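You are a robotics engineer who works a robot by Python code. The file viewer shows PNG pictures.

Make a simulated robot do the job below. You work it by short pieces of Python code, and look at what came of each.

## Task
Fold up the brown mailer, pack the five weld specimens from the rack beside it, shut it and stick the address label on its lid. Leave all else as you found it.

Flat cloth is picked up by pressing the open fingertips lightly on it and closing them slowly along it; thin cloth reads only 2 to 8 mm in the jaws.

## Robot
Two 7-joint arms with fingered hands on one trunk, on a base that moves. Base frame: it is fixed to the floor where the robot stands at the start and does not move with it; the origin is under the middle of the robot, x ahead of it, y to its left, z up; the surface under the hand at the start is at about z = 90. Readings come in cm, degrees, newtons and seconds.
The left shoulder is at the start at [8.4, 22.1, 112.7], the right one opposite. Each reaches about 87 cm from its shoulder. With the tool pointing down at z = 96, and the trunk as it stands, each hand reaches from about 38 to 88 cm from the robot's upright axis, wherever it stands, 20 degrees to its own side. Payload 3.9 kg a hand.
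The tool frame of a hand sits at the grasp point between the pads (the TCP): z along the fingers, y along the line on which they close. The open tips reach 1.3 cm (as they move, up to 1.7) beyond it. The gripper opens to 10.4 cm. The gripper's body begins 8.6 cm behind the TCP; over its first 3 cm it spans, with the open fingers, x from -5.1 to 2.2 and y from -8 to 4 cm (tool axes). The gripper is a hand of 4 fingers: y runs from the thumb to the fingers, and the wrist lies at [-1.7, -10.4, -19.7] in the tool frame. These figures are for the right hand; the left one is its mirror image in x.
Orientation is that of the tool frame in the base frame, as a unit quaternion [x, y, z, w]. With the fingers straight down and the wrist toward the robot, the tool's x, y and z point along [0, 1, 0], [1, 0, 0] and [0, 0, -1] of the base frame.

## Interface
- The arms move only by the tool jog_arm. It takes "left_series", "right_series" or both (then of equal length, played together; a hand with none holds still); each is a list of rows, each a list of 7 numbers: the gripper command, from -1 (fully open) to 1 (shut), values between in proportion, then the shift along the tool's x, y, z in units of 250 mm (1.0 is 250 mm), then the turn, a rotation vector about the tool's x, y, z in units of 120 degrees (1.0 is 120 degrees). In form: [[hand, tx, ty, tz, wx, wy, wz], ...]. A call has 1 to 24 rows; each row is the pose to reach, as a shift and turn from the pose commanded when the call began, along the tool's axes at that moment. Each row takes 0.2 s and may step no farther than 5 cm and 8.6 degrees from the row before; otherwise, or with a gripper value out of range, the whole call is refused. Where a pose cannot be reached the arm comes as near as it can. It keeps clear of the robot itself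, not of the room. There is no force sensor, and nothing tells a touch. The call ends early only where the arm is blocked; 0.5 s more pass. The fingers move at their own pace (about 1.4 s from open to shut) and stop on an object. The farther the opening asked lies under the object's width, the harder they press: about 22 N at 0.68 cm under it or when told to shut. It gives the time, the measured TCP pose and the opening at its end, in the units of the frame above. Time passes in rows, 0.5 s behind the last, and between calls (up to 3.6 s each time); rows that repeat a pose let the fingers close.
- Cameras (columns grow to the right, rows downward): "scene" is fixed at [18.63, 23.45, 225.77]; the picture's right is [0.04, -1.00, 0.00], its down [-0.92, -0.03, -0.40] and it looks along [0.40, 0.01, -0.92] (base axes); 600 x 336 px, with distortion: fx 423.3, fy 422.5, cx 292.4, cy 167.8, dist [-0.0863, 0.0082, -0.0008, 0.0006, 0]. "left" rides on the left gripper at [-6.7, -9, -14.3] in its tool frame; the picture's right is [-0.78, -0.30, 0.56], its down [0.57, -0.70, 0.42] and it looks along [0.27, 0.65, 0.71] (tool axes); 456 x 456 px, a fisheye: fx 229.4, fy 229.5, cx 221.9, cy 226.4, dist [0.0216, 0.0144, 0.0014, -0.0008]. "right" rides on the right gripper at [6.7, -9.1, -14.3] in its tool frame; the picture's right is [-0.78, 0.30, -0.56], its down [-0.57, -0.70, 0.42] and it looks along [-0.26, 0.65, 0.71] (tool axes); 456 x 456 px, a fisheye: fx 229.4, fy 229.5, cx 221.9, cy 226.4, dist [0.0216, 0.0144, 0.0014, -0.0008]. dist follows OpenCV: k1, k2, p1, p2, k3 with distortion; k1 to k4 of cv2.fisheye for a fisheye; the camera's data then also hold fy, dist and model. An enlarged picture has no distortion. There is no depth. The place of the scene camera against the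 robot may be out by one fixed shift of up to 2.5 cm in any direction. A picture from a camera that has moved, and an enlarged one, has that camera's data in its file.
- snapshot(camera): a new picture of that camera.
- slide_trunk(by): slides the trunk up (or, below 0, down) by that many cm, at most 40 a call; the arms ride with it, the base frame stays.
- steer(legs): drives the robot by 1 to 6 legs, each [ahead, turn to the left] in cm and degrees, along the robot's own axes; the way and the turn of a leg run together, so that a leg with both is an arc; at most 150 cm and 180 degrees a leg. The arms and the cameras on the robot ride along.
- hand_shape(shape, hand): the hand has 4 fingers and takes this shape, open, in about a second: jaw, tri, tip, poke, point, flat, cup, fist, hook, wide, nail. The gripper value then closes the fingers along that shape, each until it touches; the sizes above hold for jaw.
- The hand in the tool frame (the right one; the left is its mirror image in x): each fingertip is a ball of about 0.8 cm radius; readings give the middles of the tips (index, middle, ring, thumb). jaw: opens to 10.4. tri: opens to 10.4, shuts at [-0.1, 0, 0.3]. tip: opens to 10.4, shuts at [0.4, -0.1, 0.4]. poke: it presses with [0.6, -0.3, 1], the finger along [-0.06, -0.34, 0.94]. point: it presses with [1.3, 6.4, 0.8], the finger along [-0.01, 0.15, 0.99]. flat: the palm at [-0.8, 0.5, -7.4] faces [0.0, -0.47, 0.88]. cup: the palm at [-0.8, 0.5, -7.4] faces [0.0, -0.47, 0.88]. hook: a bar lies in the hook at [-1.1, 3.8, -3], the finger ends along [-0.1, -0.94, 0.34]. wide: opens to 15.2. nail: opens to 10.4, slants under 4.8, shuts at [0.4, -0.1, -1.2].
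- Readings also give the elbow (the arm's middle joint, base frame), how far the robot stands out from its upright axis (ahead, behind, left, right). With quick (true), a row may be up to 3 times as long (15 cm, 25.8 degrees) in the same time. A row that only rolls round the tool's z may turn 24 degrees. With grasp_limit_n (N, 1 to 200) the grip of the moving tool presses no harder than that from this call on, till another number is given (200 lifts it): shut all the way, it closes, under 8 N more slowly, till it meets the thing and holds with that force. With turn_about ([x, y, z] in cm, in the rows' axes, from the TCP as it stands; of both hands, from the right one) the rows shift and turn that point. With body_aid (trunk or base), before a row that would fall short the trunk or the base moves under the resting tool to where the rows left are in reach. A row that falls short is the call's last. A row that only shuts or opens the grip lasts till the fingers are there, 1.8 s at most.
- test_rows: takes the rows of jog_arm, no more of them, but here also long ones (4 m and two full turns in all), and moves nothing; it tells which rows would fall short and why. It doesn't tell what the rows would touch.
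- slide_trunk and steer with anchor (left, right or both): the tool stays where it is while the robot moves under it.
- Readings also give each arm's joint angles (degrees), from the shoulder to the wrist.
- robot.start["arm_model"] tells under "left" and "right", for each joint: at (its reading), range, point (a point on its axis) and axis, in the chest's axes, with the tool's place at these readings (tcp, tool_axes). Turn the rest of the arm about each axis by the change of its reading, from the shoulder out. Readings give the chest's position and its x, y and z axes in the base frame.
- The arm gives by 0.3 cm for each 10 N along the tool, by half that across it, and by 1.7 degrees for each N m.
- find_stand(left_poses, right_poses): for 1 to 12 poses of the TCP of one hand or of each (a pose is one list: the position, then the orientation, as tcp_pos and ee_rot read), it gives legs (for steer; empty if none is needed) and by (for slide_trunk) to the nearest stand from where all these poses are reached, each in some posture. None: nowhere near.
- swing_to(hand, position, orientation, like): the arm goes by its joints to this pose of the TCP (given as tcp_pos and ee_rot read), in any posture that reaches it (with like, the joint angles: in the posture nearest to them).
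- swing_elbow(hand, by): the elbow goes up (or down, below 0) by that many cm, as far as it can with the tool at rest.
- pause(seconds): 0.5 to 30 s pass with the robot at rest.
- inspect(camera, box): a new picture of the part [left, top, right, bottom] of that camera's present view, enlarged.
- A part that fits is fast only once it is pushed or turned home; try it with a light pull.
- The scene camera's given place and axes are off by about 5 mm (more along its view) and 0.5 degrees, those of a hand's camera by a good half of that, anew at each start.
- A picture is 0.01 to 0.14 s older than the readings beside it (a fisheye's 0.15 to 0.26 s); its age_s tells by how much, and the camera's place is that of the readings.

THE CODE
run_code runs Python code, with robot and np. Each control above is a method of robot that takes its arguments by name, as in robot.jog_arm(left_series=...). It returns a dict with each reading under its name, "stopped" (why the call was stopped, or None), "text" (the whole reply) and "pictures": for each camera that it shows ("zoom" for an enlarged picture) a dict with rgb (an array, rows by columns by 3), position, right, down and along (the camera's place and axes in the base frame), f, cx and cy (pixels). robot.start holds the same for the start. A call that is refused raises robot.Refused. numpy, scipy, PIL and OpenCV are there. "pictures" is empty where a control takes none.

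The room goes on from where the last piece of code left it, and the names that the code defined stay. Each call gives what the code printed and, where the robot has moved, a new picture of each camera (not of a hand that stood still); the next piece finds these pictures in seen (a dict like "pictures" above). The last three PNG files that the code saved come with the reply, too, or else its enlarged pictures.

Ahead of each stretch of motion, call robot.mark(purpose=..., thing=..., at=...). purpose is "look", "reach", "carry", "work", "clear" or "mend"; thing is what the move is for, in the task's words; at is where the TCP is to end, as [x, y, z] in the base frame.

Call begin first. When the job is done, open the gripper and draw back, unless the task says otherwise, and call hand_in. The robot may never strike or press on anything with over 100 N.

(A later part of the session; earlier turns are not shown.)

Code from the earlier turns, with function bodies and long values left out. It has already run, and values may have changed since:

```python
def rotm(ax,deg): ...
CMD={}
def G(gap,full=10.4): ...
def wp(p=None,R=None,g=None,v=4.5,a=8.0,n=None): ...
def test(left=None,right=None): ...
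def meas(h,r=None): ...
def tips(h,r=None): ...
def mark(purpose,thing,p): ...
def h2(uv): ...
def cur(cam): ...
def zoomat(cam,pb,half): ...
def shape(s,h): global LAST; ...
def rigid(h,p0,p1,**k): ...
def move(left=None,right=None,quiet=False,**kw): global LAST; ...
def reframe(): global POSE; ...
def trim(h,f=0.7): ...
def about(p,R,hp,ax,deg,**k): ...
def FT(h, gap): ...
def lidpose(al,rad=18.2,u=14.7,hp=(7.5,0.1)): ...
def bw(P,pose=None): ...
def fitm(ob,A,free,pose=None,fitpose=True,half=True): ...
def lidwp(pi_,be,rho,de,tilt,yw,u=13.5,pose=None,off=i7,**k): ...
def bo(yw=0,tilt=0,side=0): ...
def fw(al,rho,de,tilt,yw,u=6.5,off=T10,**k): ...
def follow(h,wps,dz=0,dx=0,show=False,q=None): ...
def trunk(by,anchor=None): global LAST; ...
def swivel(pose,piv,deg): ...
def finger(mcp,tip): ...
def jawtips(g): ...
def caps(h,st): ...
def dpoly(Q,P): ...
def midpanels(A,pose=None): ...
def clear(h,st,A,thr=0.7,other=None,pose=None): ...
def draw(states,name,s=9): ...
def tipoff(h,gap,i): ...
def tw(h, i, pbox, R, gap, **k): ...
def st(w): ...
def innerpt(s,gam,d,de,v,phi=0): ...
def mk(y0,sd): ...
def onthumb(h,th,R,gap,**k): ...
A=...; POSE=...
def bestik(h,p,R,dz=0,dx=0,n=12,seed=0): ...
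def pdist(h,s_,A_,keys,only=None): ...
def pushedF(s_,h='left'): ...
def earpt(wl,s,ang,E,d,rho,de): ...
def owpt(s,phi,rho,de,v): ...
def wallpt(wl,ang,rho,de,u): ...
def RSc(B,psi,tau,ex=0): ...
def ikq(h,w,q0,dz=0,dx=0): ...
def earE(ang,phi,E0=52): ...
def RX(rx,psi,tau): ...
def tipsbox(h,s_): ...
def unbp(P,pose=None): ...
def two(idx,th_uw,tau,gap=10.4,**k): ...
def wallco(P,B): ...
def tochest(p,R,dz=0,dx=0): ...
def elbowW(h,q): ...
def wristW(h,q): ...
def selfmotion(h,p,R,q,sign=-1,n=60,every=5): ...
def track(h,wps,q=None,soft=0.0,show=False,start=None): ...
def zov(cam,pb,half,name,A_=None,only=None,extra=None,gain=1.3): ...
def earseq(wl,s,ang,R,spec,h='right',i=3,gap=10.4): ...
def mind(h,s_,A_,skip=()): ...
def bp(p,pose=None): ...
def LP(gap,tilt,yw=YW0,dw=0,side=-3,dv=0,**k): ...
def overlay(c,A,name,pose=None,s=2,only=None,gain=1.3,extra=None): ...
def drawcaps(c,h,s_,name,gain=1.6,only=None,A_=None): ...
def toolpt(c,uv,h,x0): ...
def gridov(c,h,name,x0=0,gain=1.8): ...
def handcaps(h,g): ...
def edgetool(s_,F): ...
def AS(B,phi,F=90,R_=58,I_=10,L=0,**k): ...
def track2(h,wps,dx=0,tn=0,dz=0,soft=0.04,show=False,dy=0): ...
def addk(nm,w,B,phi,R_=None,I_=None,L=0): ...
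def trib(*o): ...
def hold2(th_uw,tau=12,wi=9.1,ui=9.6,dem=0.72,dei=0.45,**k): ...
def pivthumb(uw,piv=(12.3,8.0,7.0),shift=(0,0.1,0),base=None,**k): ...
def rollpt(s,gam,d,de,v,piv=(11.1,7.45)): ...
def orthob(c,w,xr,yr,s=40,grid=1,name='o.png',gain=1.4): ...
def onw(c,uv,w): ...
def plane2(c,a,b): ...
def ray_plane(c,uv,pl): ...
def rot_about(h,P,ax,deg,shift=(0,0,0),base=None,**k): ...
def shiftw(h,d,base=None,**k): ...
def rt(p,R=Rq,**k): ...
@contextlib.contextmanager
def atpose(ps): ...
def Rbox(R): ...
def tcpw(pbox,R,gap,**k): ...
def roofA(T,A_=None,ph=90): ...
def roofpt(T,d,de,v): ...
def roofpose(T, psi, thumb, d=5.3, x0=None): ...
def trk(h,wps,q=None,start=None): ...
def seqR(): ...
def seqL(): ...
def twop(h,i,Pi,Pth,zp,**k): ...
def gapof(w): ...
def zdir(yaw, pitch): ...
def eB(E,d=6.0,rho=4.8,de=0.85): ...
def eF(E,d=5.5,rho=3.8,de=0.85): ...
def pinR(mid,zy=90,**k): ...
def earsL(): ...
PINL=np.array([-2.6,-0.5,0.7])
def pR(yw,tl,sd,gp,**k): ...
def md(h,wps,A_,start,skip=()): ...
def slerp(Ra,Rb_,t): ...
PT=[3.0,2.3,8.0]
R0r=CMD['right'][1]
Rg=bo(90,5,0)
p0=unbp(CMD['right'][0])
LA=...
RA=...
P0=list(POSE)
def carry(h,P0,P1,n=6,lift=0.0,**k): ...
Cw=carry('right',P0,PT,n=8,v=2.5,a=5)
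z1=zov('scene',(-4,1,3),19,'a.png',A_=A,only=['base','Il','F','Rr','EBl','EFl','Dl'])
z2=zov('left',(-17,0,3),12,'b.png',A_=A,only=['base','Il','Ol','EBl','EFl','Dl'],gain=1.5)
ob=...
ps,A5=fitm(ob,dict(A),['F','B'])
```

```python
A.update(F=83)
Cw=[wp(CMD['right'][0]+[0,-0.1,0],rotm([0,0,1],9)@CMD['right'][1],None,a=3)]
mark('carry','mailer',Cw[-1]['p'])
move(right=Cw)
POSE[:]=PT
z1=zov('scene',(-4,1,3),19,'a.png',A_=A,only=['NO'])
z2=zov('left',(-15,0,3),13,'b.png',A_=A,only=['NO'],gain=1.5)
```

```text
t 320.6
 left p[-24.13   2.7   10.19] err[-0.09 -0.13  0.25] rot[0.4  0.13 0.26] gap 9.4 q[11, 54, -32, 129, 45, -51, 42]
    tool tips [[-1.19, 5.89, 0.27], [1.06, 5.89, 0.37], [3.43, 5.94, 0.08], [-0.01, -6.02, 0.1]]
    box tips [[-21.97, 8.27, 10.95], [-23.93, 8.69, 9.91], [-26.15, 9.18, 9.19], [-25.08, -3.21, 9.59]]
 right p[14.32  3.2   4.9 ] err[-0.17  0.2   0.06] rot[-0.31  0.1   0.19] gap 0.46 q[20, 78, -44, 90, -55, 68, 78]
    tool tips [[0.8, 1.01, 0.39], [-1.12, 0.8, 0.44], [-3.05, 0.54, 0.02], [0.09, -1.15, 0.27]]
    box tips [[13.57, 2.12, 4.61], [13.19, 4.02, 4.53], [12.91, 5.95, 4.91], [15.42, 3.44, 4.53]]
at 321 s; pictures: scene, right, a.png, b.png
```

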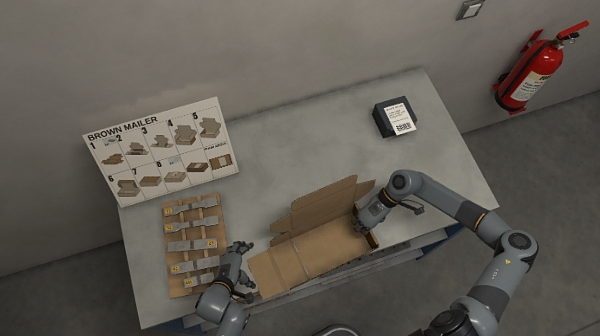

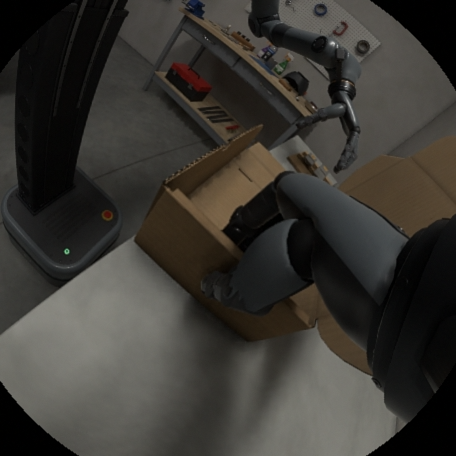

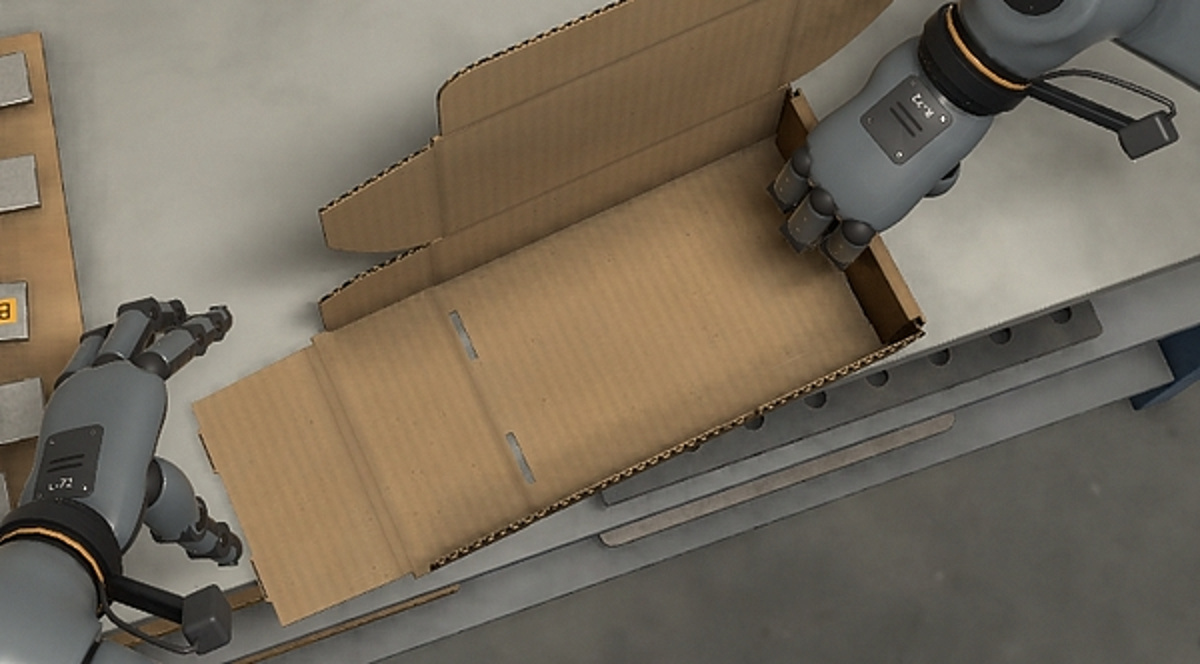

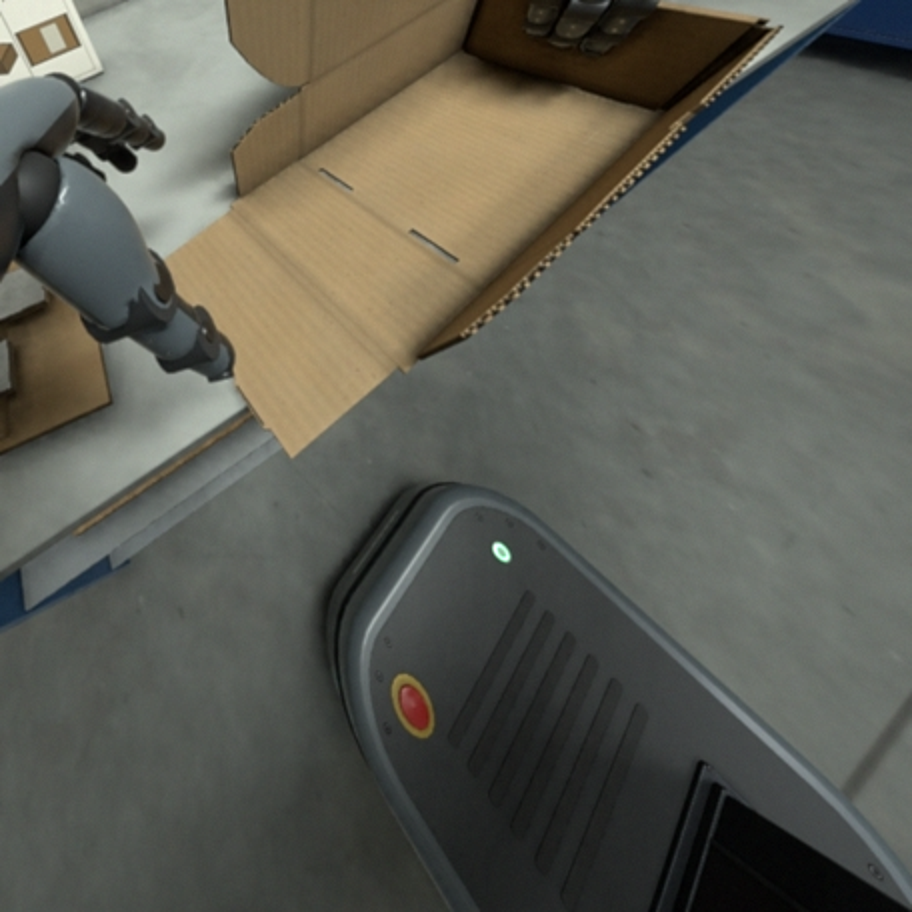

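```python
ob=[(z1,'slotl1',None,(464,335)),(z1,'slotl-1',None,(521,458)),(z1,'Il',1,(282,627)),(z1,'Il',2,(193,404)),(z1,'Ol',2,(313,338)),(z1,'Ol',1,(416,578)),
    (z1,'EFl',2,(431,569)),(z1,'EBl',2,(319,305)),(z2,'slotl1',None,(336,180)),(z2,'slotl-1',None,(434,246)),(z2,'Il',1,(292,457)),(z2,'Ol',2,(232,207)),(z2,'Ol',1,(408,371)),(z2,'EBl',2,(232,153)),(z2,'EFl',2,(463,336))]
ps,A5=fitm(ob,dict(A),['F','B']); POSE[:]=ps; A.update(F=A5['F'],B=A5['B'])
print('thumb spots v',[round(bp((-17.4,v,0))[1],2) for v in (-7.45,-6,-5.5,-5)])
def earsL():
    S=[]
    def byidx(P,yw,sd,tl=5,**k): return tw('left',0,P,bo(yw,tl,sd),10.4,**k)
    S+=[(byidx((-22,9.6,7.5),-20,-25),0,0),(byidx((-19.3,9.6,5.4),-20,-25),0,0),(byidx(eB(0,de=1.3),-20,-25),0,0)]
    S+=[(byidx(eB(E,d),yw,sd,tl,v=1.7),E,0) for E,d,yw,sd,tl in ((15,6,-20,-27,5),(30,6,-21,-29,6),(46,6.1,-23,-31,8),(62,6.2,-26,-33,10),(79,6.3,-28,-35,12))]
    S+=[(byidx(eB(80,6.3),-11,-37,12,a=6),80,0)]
    S+=[(twop('left',0,eB(Eb,db),eF(Ef,df,rf),zdir(-90,p),v=1.7),Eb,Ef) for Eb,db,Ef,df,rf,p in ((70,5.0,12,5.3,2.9,51),(66,3.9,28,5.1,3.2,49),(67,3.1,45,4.4,3.5,46),(76,2.5,67,3.3,3.8,42),(91,2.2,91,2.8,3.8,39))]
    return S
EL=earsL()
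Rp=pR(90,38,0,10.4)
for w_,Eb,Ef in EL[1:]: print(Eb,Ef,gapof(w_),np.round(tipsbox('left',st(w_))[[0,3]],1).tolist(),clear('left',st(w_),dict(A,EBl=Eb,EFl=Ef),0.5,other=st(Rp)))
print(md('left',[dict(EL[8][0],a=2)],dict(A,EBl=79,EFl=0),st(EL[7][0]),skip={('idxT','EBl'),('idxM','EBl')}))
Rc_=CMD['right'][1]; pc_=unbp(CMD['right'][0])
RB=[wp(g=G(3.5),n=1),tcpw(pc_+[0,0,2.6],Rc_,4.5),tcpw(pc_+[-1.0,0,5.5],slerp(Rc_,Rp['R'],0.2),6),tcpw((3,-0.5,11.5),slerp(Rc_,Rp['R'],0.6),9),tw('right',3,PINL+[1.5,0,3.6],Rp['R'],10.4),tw('right',3,PINL+[0,0,1.0],Rp['R'],10.4),dict(Rp,v=0.6)]
print(md('right',RB,A,CMD['right'])); print(track2('right',RB)); print(track2('left',[e[0] for e in EL]))
```

```text
pose [3.14 2.53 5.51] {'F': 84.5, 'B': 85.4} res [0.06 0.07 0.08 0.15 0.12 0.09 0.19 0.18 0.12 0.09 0.22 0.13 0.09 0.17 0.21]
thumb spots v [np.float64(-6.63), np.float64(-5.17), np.float64(-4.67), np.float64(-4.17)]
0 0 10.4 [[-19.3, 9.6, 5.4], [-24.1, -1.3, 4.2]] 
0 0 10.4 [[-17.5, 9.1, 4.8], [-22.3, -1.8, 3.6]] idxM/EBl:0.2 idxT/EBl:0.2
15 0 10.4 [[-17.5, 7.1, 4.9], [-22.3, -3.8, 3.7]] idxT/EBl:-0.1 idxM/EBl:0.0
30 0 10.4 [[-17.1, 5.6, 5.1], [-21.9, -5.3, 3.7]] idxT/EBl:-0.1 idxM/EBl:0.3
46 0 10.4 [[-16.3, 4.0, 5.2], [-21.3, -6.7, 3.4]] idxT/EBl:-0.1
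62 0 10.4 [[-15.2, 2.8, 5.3], [-20.4, -7.8, 3.2]] idxT/EBl:-0.1
79 0 10.4 [[-13.5, 1.8, 5.4], [-18.8, -8.6, 2.9]] idxT/EBl:-0.1 thT/EFl:0.0 thI/EFl:0.4 thM/EFl:0.5 idxM/o_midT:1.2 idxT/o_midT:1.2
80 0 10.4 [[-13.4, 1.8, 5.4], [-15.3, -9.8, 2.9]] idxT/EBl:-0.1 thM/EFl:0.4 thK/EFl:0.5 idxM/o_midT:1.0 idxT/o_midT:1.1
70 12 9.92 [[-14.0, 3.4, 5.2], [-16.9, -7.5, 3.0]] thM/EFl:-0.2 thI/EFl:-0.1 thT/EFl:-0.1 idxT/EBl:-0.1
66 28 9.6 [[-13.9, 4.6, 5.1], [-16.4, -6.1, 3.4]] thT/EFl:-0.1 idxT/EBl:-0.1 thI/EFl:0.2 thM/EFl:0.3
67 45 9.25 [[-13.5, 5.3, 5.1], [-15.2, -5.3, 3.8]] thT/EFl:-0.1 idxT/EBl:-0.1
76 67 9.23 [[-12.9, 5.6, 5.1], [-13.6, -5.1, 4.1]] thT/EFl:-0.1 idxT/EBl:-0.1
91 91 9.1 [[-12.3, 5.6, 5.1], [-12.3, -5.0, 4.2]] thT/EFl:-0.1 idxT/EBl:-0.1
[(0.05, 'thT/EFl'), (0.01, 'thI/EFl'), (0.0, 'thI/EFl'), (-0.03, 'thM/EFl'), (-0.03, 'thM/EFl'), (0.06, 'thM/EFl'), (0.19, 'thM/EFl'), (0.3, 'thM/EFl'), (0.44, 'thM/EFl')]
[(1.02, 'thT/Or'), (1.53, 'thT/Or'), (1.88, 'thT/Rr'), (0.9, 'thT/Rr'), (2.82, 'thT/Ir'), (2.12, 'wrist/Dr'), (1.86, 'wrist/Dr'), (2.24, 'wrist/Dr'), (0.67, 'thT/base'), (0.17, 'thT/base'), (-0.34, 'thT/base')]
[47, 47, 46, 46, 48, 47, 47, 48, 49, 52, 53, 54]
[16, 22, 25, 26, 24, 23, 20, 19, 18, 18, 18, 18, 18, 18, 19, 20, 22, 23, 24, 25]
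at 321 s; pictures: none, as the robot has not moved
```

```python
mark('reach','mailer left ears (right thumb holds the base)',EL[2][0]['p'])
move(left=[wp(n=4)]+[dict(e[0],v=2.0) for e in EL[:3]],right=RB,grasp_limit_n=200)
print(np.round(unbp(tips('left')),2).tolist(), np.round(unbp(tips('right')),2).tolist())
z1=zov('scene',(-6,1,3),17,'a.png',A_=A,only=['base','Il','EBl','EFl'])
z2=zov('left',(-14,2,3),12,'b.png',A_=A,only=['EBl','EFl'],gain=1.5)
```

```text
t 325.9
 left p[-17.96   4.33   4.42] err[-0.15 -0.11  0.22] rot[0.38 0.03 0.08] gap 9.4 q[15, 42, -43, 118, 35, -49, 41]
    tool tips [[-1.19, 5.89, 0.27], [1.06, 5.89, 0.37], [3.43, 5.94, 0.08], [-0.01, -6.02, 0.1]]
    box tips [[-15.55, 9.79, 5.18], [-17.48, 10.3, 4.14], [-19.68, 10.89, 3.41], [-19.19, -1.54, 3.82]]
 right p[-4.35  1.69  5.22] err[-0.29  0.36  0.74] rot[0.81 0.28 0.21] gap 9.46 q[14, 56, -43, 90, -38, 54, 72]
    tool tips [[1.19, 5.91, 0.38], [-1.16, 5.93, 0.41], [-3.52, 6.02, 0.09], [0.03, -5.9, 0.13]]
    box tips [[-9.08, -0.03, 8.56], [-9.35, 2.3, 8.58], [-9.46, 4.66, 8.92], [0.18, 2.17, 1.47]]
[[-17.76, 8.94, 5.14], [-19.62, 9.63, 4.11], [-21.73, 10.43, 3.38], [-22.43, -1.89, 3.79]] [[-12.32, -1.37, 8.49], [-12.36, 0.96, 8.51], [-12.24, 3.3, 8.85], [-2.96, -0.08, 1.46]]
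at 327 s; pictures: scene, right, left, a.png, b.png
```

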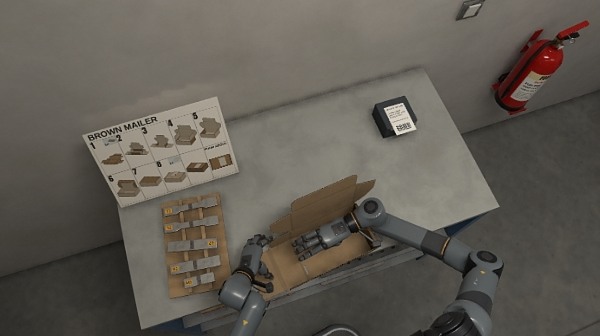

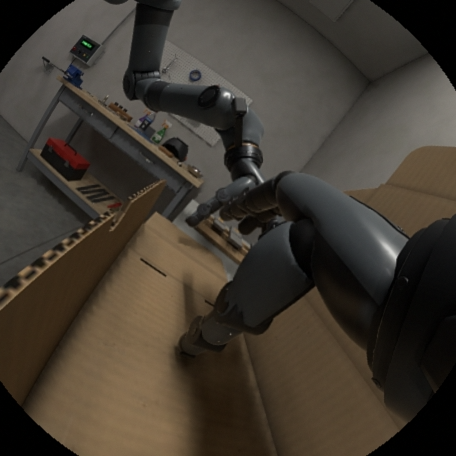

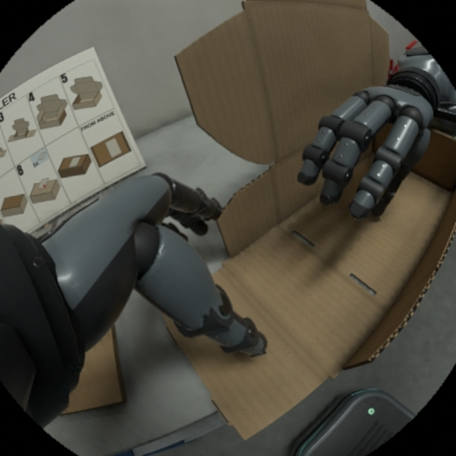

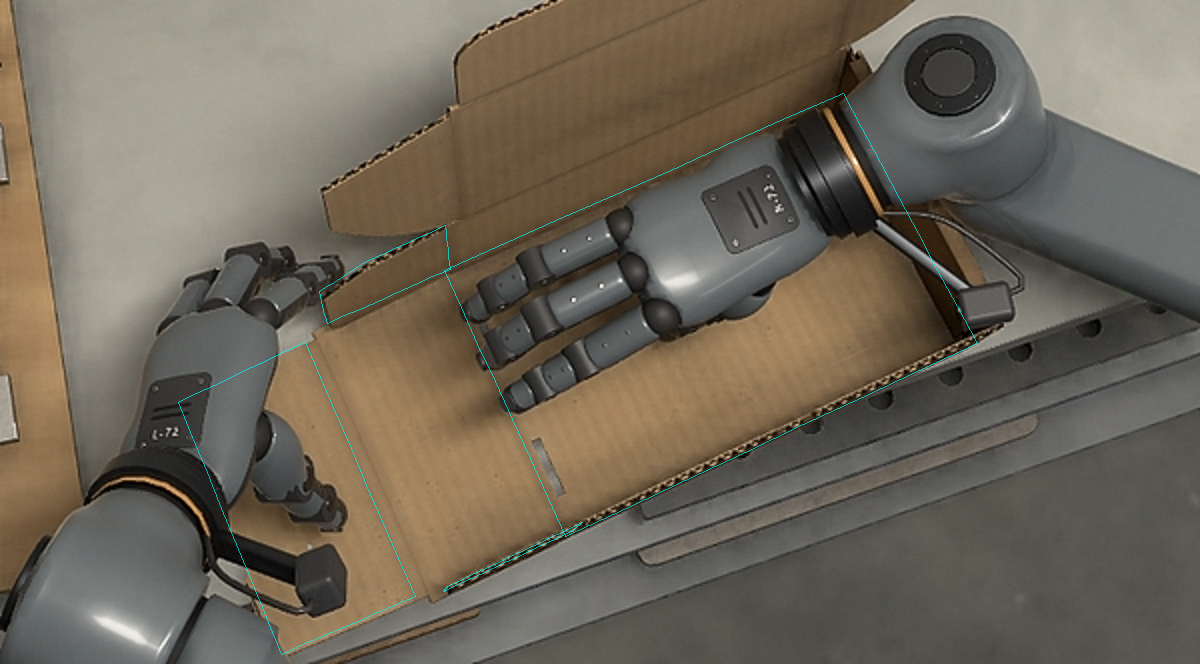

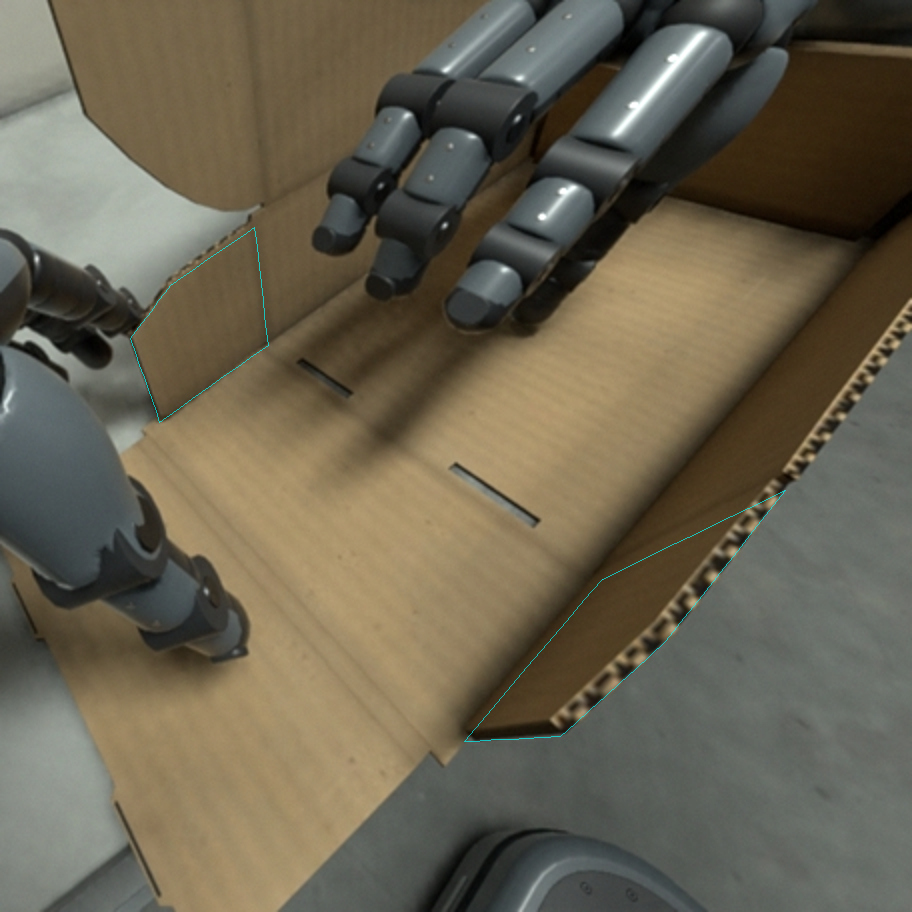

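```python
PINL=np.array([-2.65,-0.45,0.92])
mark('work','mailer left ears',EL[-1][0]['p'])
move(left=[e[0] for e in EL[3:]],right=[pR(90,38,0,10.4)])
print(np.round(unbp(tips('left')),2).tolist(), np.round(unbp(tips('right')),2).tolist())
A.update(EFl=88,EBl=88)
z1=zov('scene',(-8,1,3),12,'a.png',A_=A,only=['base','Il','EBl','EFl'])
z2=zov('left',(-12,0,4),9,'b.png',A_=A,only=['EBl','EFl'],gain=1.6)
z3=zov('right',(-12,0,4),8,'c.png',A_=A,only=['EBl','EFl'],gain=1.8)
```

```text
t 330.7
 left p[-10.16   1.57   4.61] err[-0.37  0.01  0.24] rot[ 0.44 -0.07  0.01] gap 9.09 q[-7, 18, -39, 119, 15, -41, 58]
    tool tips [[-1.07, 4.35, 0.7], [1.1, 5.11, 0.43], [3.41, 5.3, 0.09], [0.11, -4.81, 0.37]]
    box tips [[-9.76, 6.05, 5.12], [-11.43, 6.55, 3.61], [-13.15, 6.47, 2.01], [-9.08, -3.12, 4.17]]
 right p[-4.41  1.53  5.29] err[-0.3   0.15  0.59] rot[0.62 0.2  0.04] gap 9.46 q[14, 56, -43, 91, -38, 54, 72]
    tool tips [[1.19, 5.91, 0.38], [-1.16, 5.93, 0.41], [-3.52, 6.02, 0.09], [0.03, -5.9, 0.13]]
    box tips [[-9.15, -0.17, 8.63], [-9.42, 2.17, 8.64], [-9.52, 4.53, 8.98], [0.12, 1.98, 1.54]]
[[-12.4, 4.7, 5.08], [-14.01, 5.36, 3.58], [-15.71, 5.44, 2.0], [-12.6, -4.41, 4.14]] [[-12.4, -1.49, 8.56], [-12.43, 0.84, 8.57], [-12.31, 3.18, 8.9], [-3.03, -0.26, 1.53]]
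at 332 s; pictures: scene, left, a.png, b.png, c.png
```

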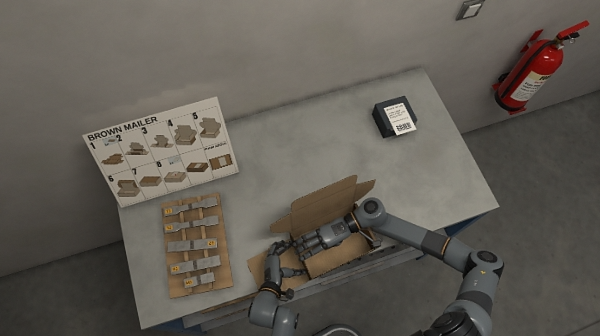

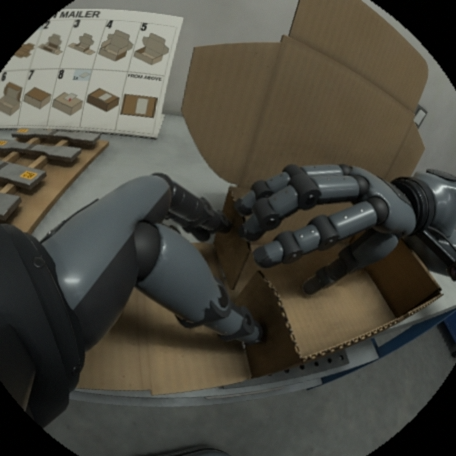

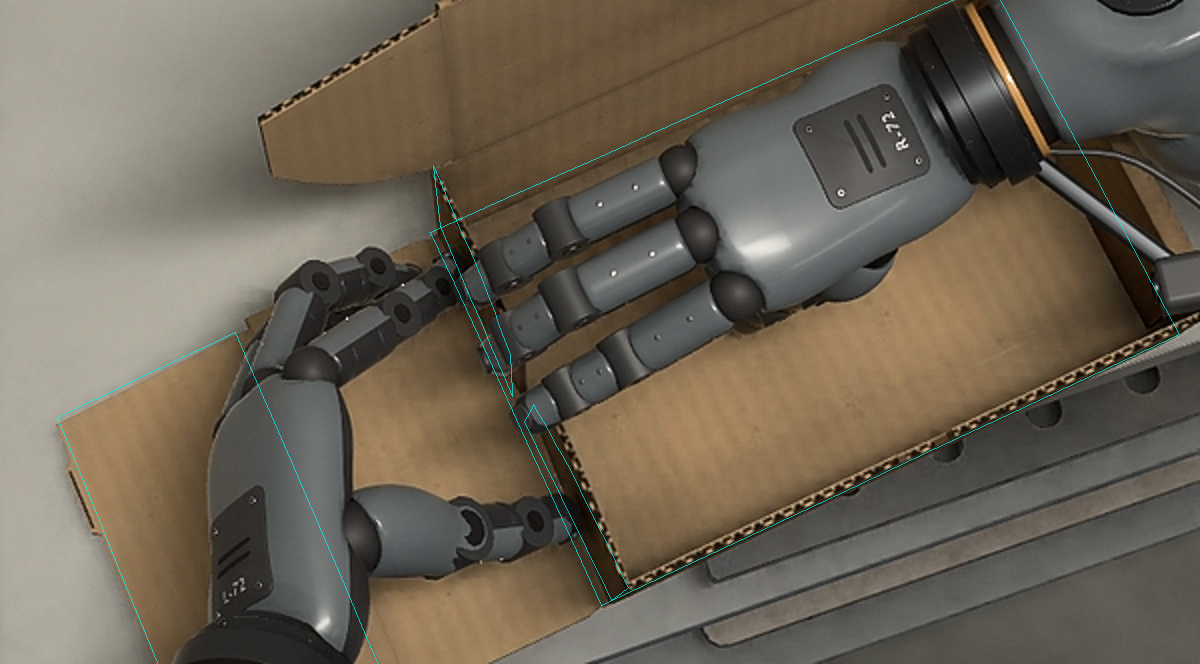

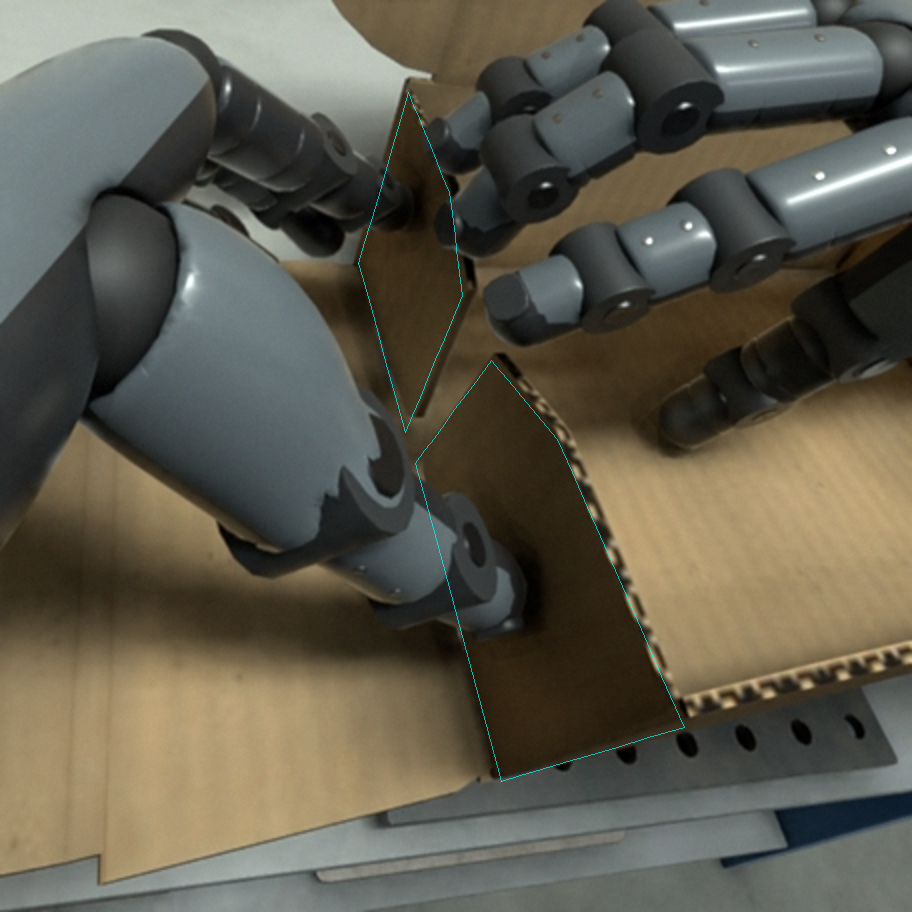

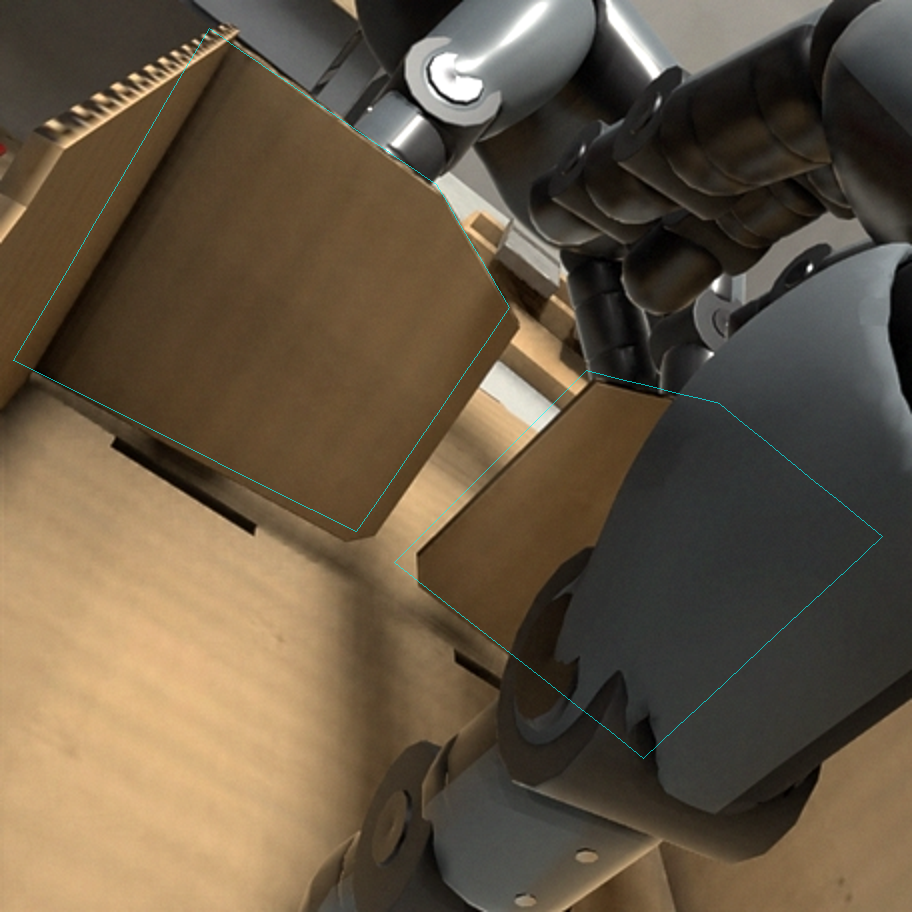

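```python
OFF=np.array([-0.3,0.15,0.4])
def off(w_,o=OFF): s_=st(w_); s_[0]=s_[0]+o; return s_
Le=[*meas('left'),G(8.0)]
for tl,gp in ((33,10.4),(28,10.0),(26,9.6),(25,9.3),(25,9.0),(27,9.3),(28,9.3)):
    w_=pR(90,tl,0,gp); print(tl,gp,np.round(tipsbox('right',off(w_))[:3],1).tolist(),clear('right',off(w_),dict(A,EFl=90,EBl=90),0.3,other=Le))
# left: away from the ears and under the overhanging edge
def thL(P,yw,tl,sd=0,gap=10.4,**k): return tw('left',3,P,bo(yw,tl,sd),gap,**k)
Rn=CMD['left'][1]; t0=tipsbox('left',CMD['left'])[3]; Ru_=bo(-28,88,0)
UN=[tw('left',3,t0+[-2.2,-0.3,0.5],Rn,9.2),tw('left',3,(-17.5,-7.5,5.5),slerp(Rn,Ru_,0.22),10),tw('left',3,(-19,-11,3.5),slerp(Rn,Ru_,0.55),10.4),tw('left',3,(-18.3,-11.5,-0.3),slerp(Rn,Ru_,0.88),10.4),tw('left',3,(-17.8,-9.3,-1.9),Ru_,10.4),tw('left',3,(-17.8,-6.2,-1.7),Ru_,10.4,v=1.6)]
print(md('left',UN,A,CMD['left']))
o,q=track('left',UN,soft=0.04,show=True); print(o)
```

```text
33 10.4 [[-13.1, -1.5, 7.5], [-13.1, 0.8, 7.5], [-12.9, 3.2, 7.9]] thT/base:0.3 ringT/o_idxM:1.2
28 10.0 [[-13.2, -1.4, 6.5], [-13.2, 0.8, 6.5], [-13.0, 3.2, 6.8]] thT/base:0.3 ringT/o_idxT:0.7 ringT/o_idxM:0.8
26 9.6 [[-13.0, -1.4, 5.9], [-13.0, 0.8, 5.9], [-12.9, 3.2, 6.3]] ringM/EBl:0.2 ringT/EBl:0.2 idxM/EFl:0.2 idxT/EFl:0.2 thT/base:0.3 ringT/o_idxT:0.6 ringT/o_idxM:0.8
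25 9.3 [[-12.8, -1.4, 5.7], [-12.8, 0.8, 5.6], [-12.7, 3.1, 6.0]] ringM/EBl:-0.0 idxM/EFl:-0.0 ringT/EBl:0.0 idxT/EFl:0.0 thT/base:0.3 ringT/o_idxT:0.5 ringT/o_idxM:1.0
25 9.0 [[-12.6, -1.4, 5.5], [-12.6, 0.8, 5.5], [-12.4, 3.1, 5.9]] ringM/EBl:-0.3 ringT/EBl:-0.2 idxM/EFl:-0.2 idxT/EFl:-0.2 midT/EBl:0.1 midM/EBl:0.2 thT/base:0.3 ringT/o_idxT:0.5 ringT/o_idxM:1.1
27 9.3 [[-12.7, -1.4, 6.0], [-12.7, 0.8, 6.0], [-12.5, 3.1, 6.3]] ringT/EBl:-0.1 ringM/EBl:-0.0 idxT/EFl:-0.0 idxM/EFl:0.1 midT/EBl:0.2 thT/base:0.3 ringT/o_idxT:0.6 ringT/o_idxM:1.0
28 9.3 [[-12.6, -1.4, 6.2], [-12.6, 0.8, 6.1], [-12.4, 3.1, 6.5]] ringT/EBl:-0.2 idxT/EFl:-0.1 ringM/EBl:0.0 midT/EBl:0.1 idxM/EFl:0.2 thT/base:0.3 ringT/o_idxT:0.7 ringT/o_idxM:1.1
[(1.26, 'ringT/Ol'), (2.84, 'ringT/Ol'), (4.04, 'thT/EFl'), (4.5, 'thT/Ol'), (4.05, 'thT/Ol'), (3.84, 'thT/Ol'), (3.84, 'thT/Ol'), (4.02, 'thT/Ol'), (3.5, 'thT/Ol'), (3.19, 'thT/Ol'), (3.09, 'thT/Ol'), (3.16, 'thT/Ol'), (2.28, 'thT/Ol'), (1.81, 'thT/Ol'), (1.0, 'thT/Ol'), (0.54, 'thT/table')]
[ -8  22 -37 121  18 -41  58] 0.0
[-12  22 -38 124  12 -36  56] 0.0
[-16  23 -37 125   7 -30  53] 0.0
[-20  23 -37 127   2 -24  51] 0.0
[-26  21 -37 126  -4 -15  47] 0.0
[-31  19 -37 125  -9  -6  43] 0.0
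[-36  17 -37 123 -13   4  39] 0.0
[-39  15 -36 121 -15  14  34] 0.0
[-41  12 -36 116 -16  24  28] 0.0
[-41  10 -35 111 -16  34  22] 0.0
[-40   8 -35 106 -16  44  16] 0.0
[-38   7 -35 100 -16  53  11] 0.0
[-35   6 -35  94 -15  59   7] 0.0
[-31   5 -34  88 -14  65   2] 0.0
[-28   4 -34  87 -14  64   3] 0.0
[-26   4 -33  86 -13  63   3] 0.0
[23, 20, 19, 17, 18, 19, 21, 23, 25, 25, 26, 28, 29, 28, 27, 27]
at 332 s; pictures: none, as the robot has not moved
```

```python
RH=[pR(90,33,0,10.4,a=3),pR(90,28,0,10.0,a=3),pR(90,25,0,9.5),pR(90,25,0,9.05),wp(n=1)]
mark('work','mailer left ears',RH[-2]['p'])
move(right=RH)
print(np.round(unbp(tips('right')),2).tolist())
z2=zov('left',(-12,0,4),8,'b.png',A_=dict(A,EFl=90,EBl=90),only=['EBl','EFl'],gain=1.6)
z3=zov('right',(-12,0,4),8,'c.png',A_=dict(A,EFl=90,EBl=90),only=['EBl','EFl'],gain=1.8)
```

```text
t 334.4
 left p[-9.99  1.69  4.59] err[-0.19  0.14  0.22] rot[ 0.43 -0.14 -0.18] gap 9.26 q[-7, 18, -39, 119, 15, -41, 58]
    tool tips [[-1.11, 4.89, 0.68], [1.09, 5.32, 0.44], [3.41, 5.3, 0.09], [-0.06, -5.49, 0.27]]
    box tips [[-9.65, 6.71, 5.16], [-11.26, 6.89, 3.59], [-12.95, 6.61, 1.99], [-8.77, -3.66, 4.34]]
 right p[-4.36  1.49  3.93] err[-0.15  0.12  0.62] rot[-0.06  0.87 -0.1 ] gap 9.56 q[21, 61, -50, 95, -48, 47, 84]
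    tool tips [[1.19, 5.72, 0.36], [-1.09, 5.67, 0.42], [-3.38, 5.38, 0.05], [-0.06, -4.91, 0.47]]
    box tips [[-9.53, -0.2, 6.1], [-9.73, 2.07, 6.03], [-9.52, 4.39, 6.23], [-0.18, 1.95, 1.36]]
[[-12.77, -1.49, 6.05], [-12.75, 0.77, 5.98], [-12.33, 3.04, 6.18], [-3.33, -0.26, 1.35]]
at 334 s; pictures: scene, right, b.png, c.png
```

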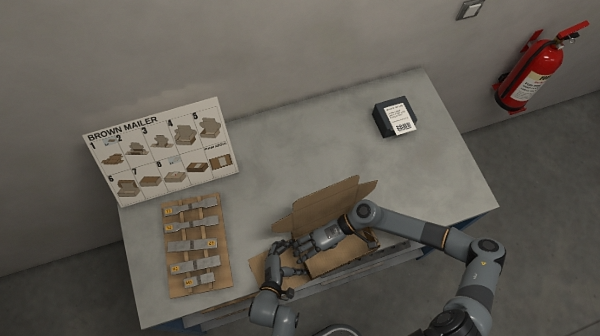

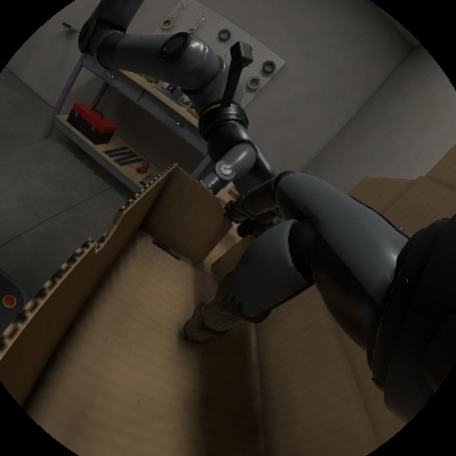

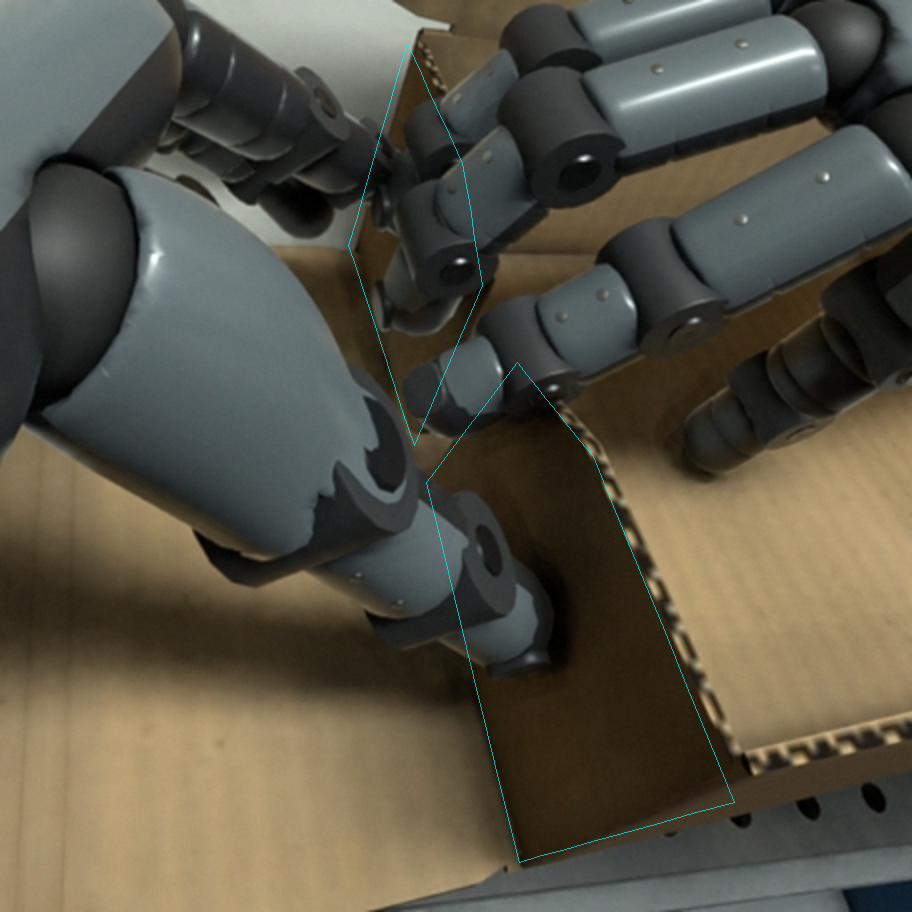

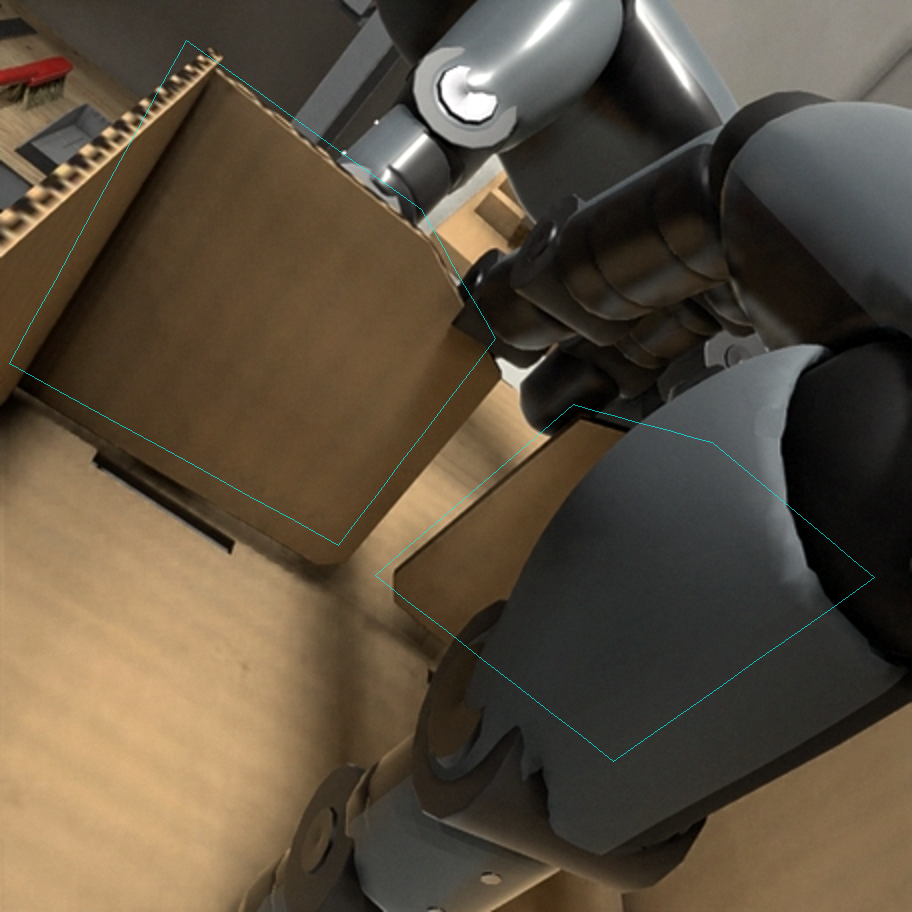

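```python
mark('reach','mailer left side wall',UN[-1]['p'])
move(left=UN)
print(np.round(unbp(tips('left')),2).tolist(),np.round(unbp(tips('right')),2).tolist())
z1=zov('scene',(-12,0,3),14,'a.png',A_=A,only=['NO'])
z2=zov('left',(-15,-4,3),8,'b.png',A_=dict(A,EFl=90,EBl=90),only=['Ol','Il','EFl'],gain=1.6)
z3=zov('right',(-12,0,4),8,'c.png',A_=dict(A,EFl=90,EBl=90),only=['NO'],gain=1.8)
```

```text
t 338.8
 left p[-14.11  -5.41   4.45] err[-0.03 -0.1   0.16] rot[0.16 0.1  0.25] gap 10.01 q[-23, 12, -40, 89, -1, 62, -5]
    tool tips [[-1.23, 5.71, 0.33], [1.1, 6.01, 0.35], [3.48, 5.84, 0.19], [0.05, -6.01, 0.14]]
    box tips [[-12.76, -5.4, 10.14], [-14.91, -4.5, 10.45], [-17.17, -3.75, 10.29], [-14.19, -5.44, -1.56]]
 right p[-4.35  1.47  3.88] err[-0.13  0.1   0.57] rot[-0.17  0.88 -0.08] gap 9.6 q[21, 61, -50, 94, -48, 47, 84]
    tool tips [[1.24, 5.72, 0.29], [-1.09, 5.67, 0.42], [-3.38, 5.38, 0.05], [-0.06, -4.91, 0.47]]
    box tips [[-9.48, -0.26, 6.12], [-9.71, 2.06, 5.98], [-9.51, 4.38, 6.18], [-0.16, 1.93, 1.31]]
[[-16.46, -6.32, 10.06], [-18.49, -5.22, 10.36], [-20.65, -4.27, 10.21], [-17.88, -6.22, -1.55]] [[-12.73, -1.55, 6.07], [-12.74, 0.76, 5.93], [-12.32, 3.03, 6.13], [-3.32, -0.28, 1.3]]
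at 339 s; pictures: scene, left, a.png, b.png, c.png
```

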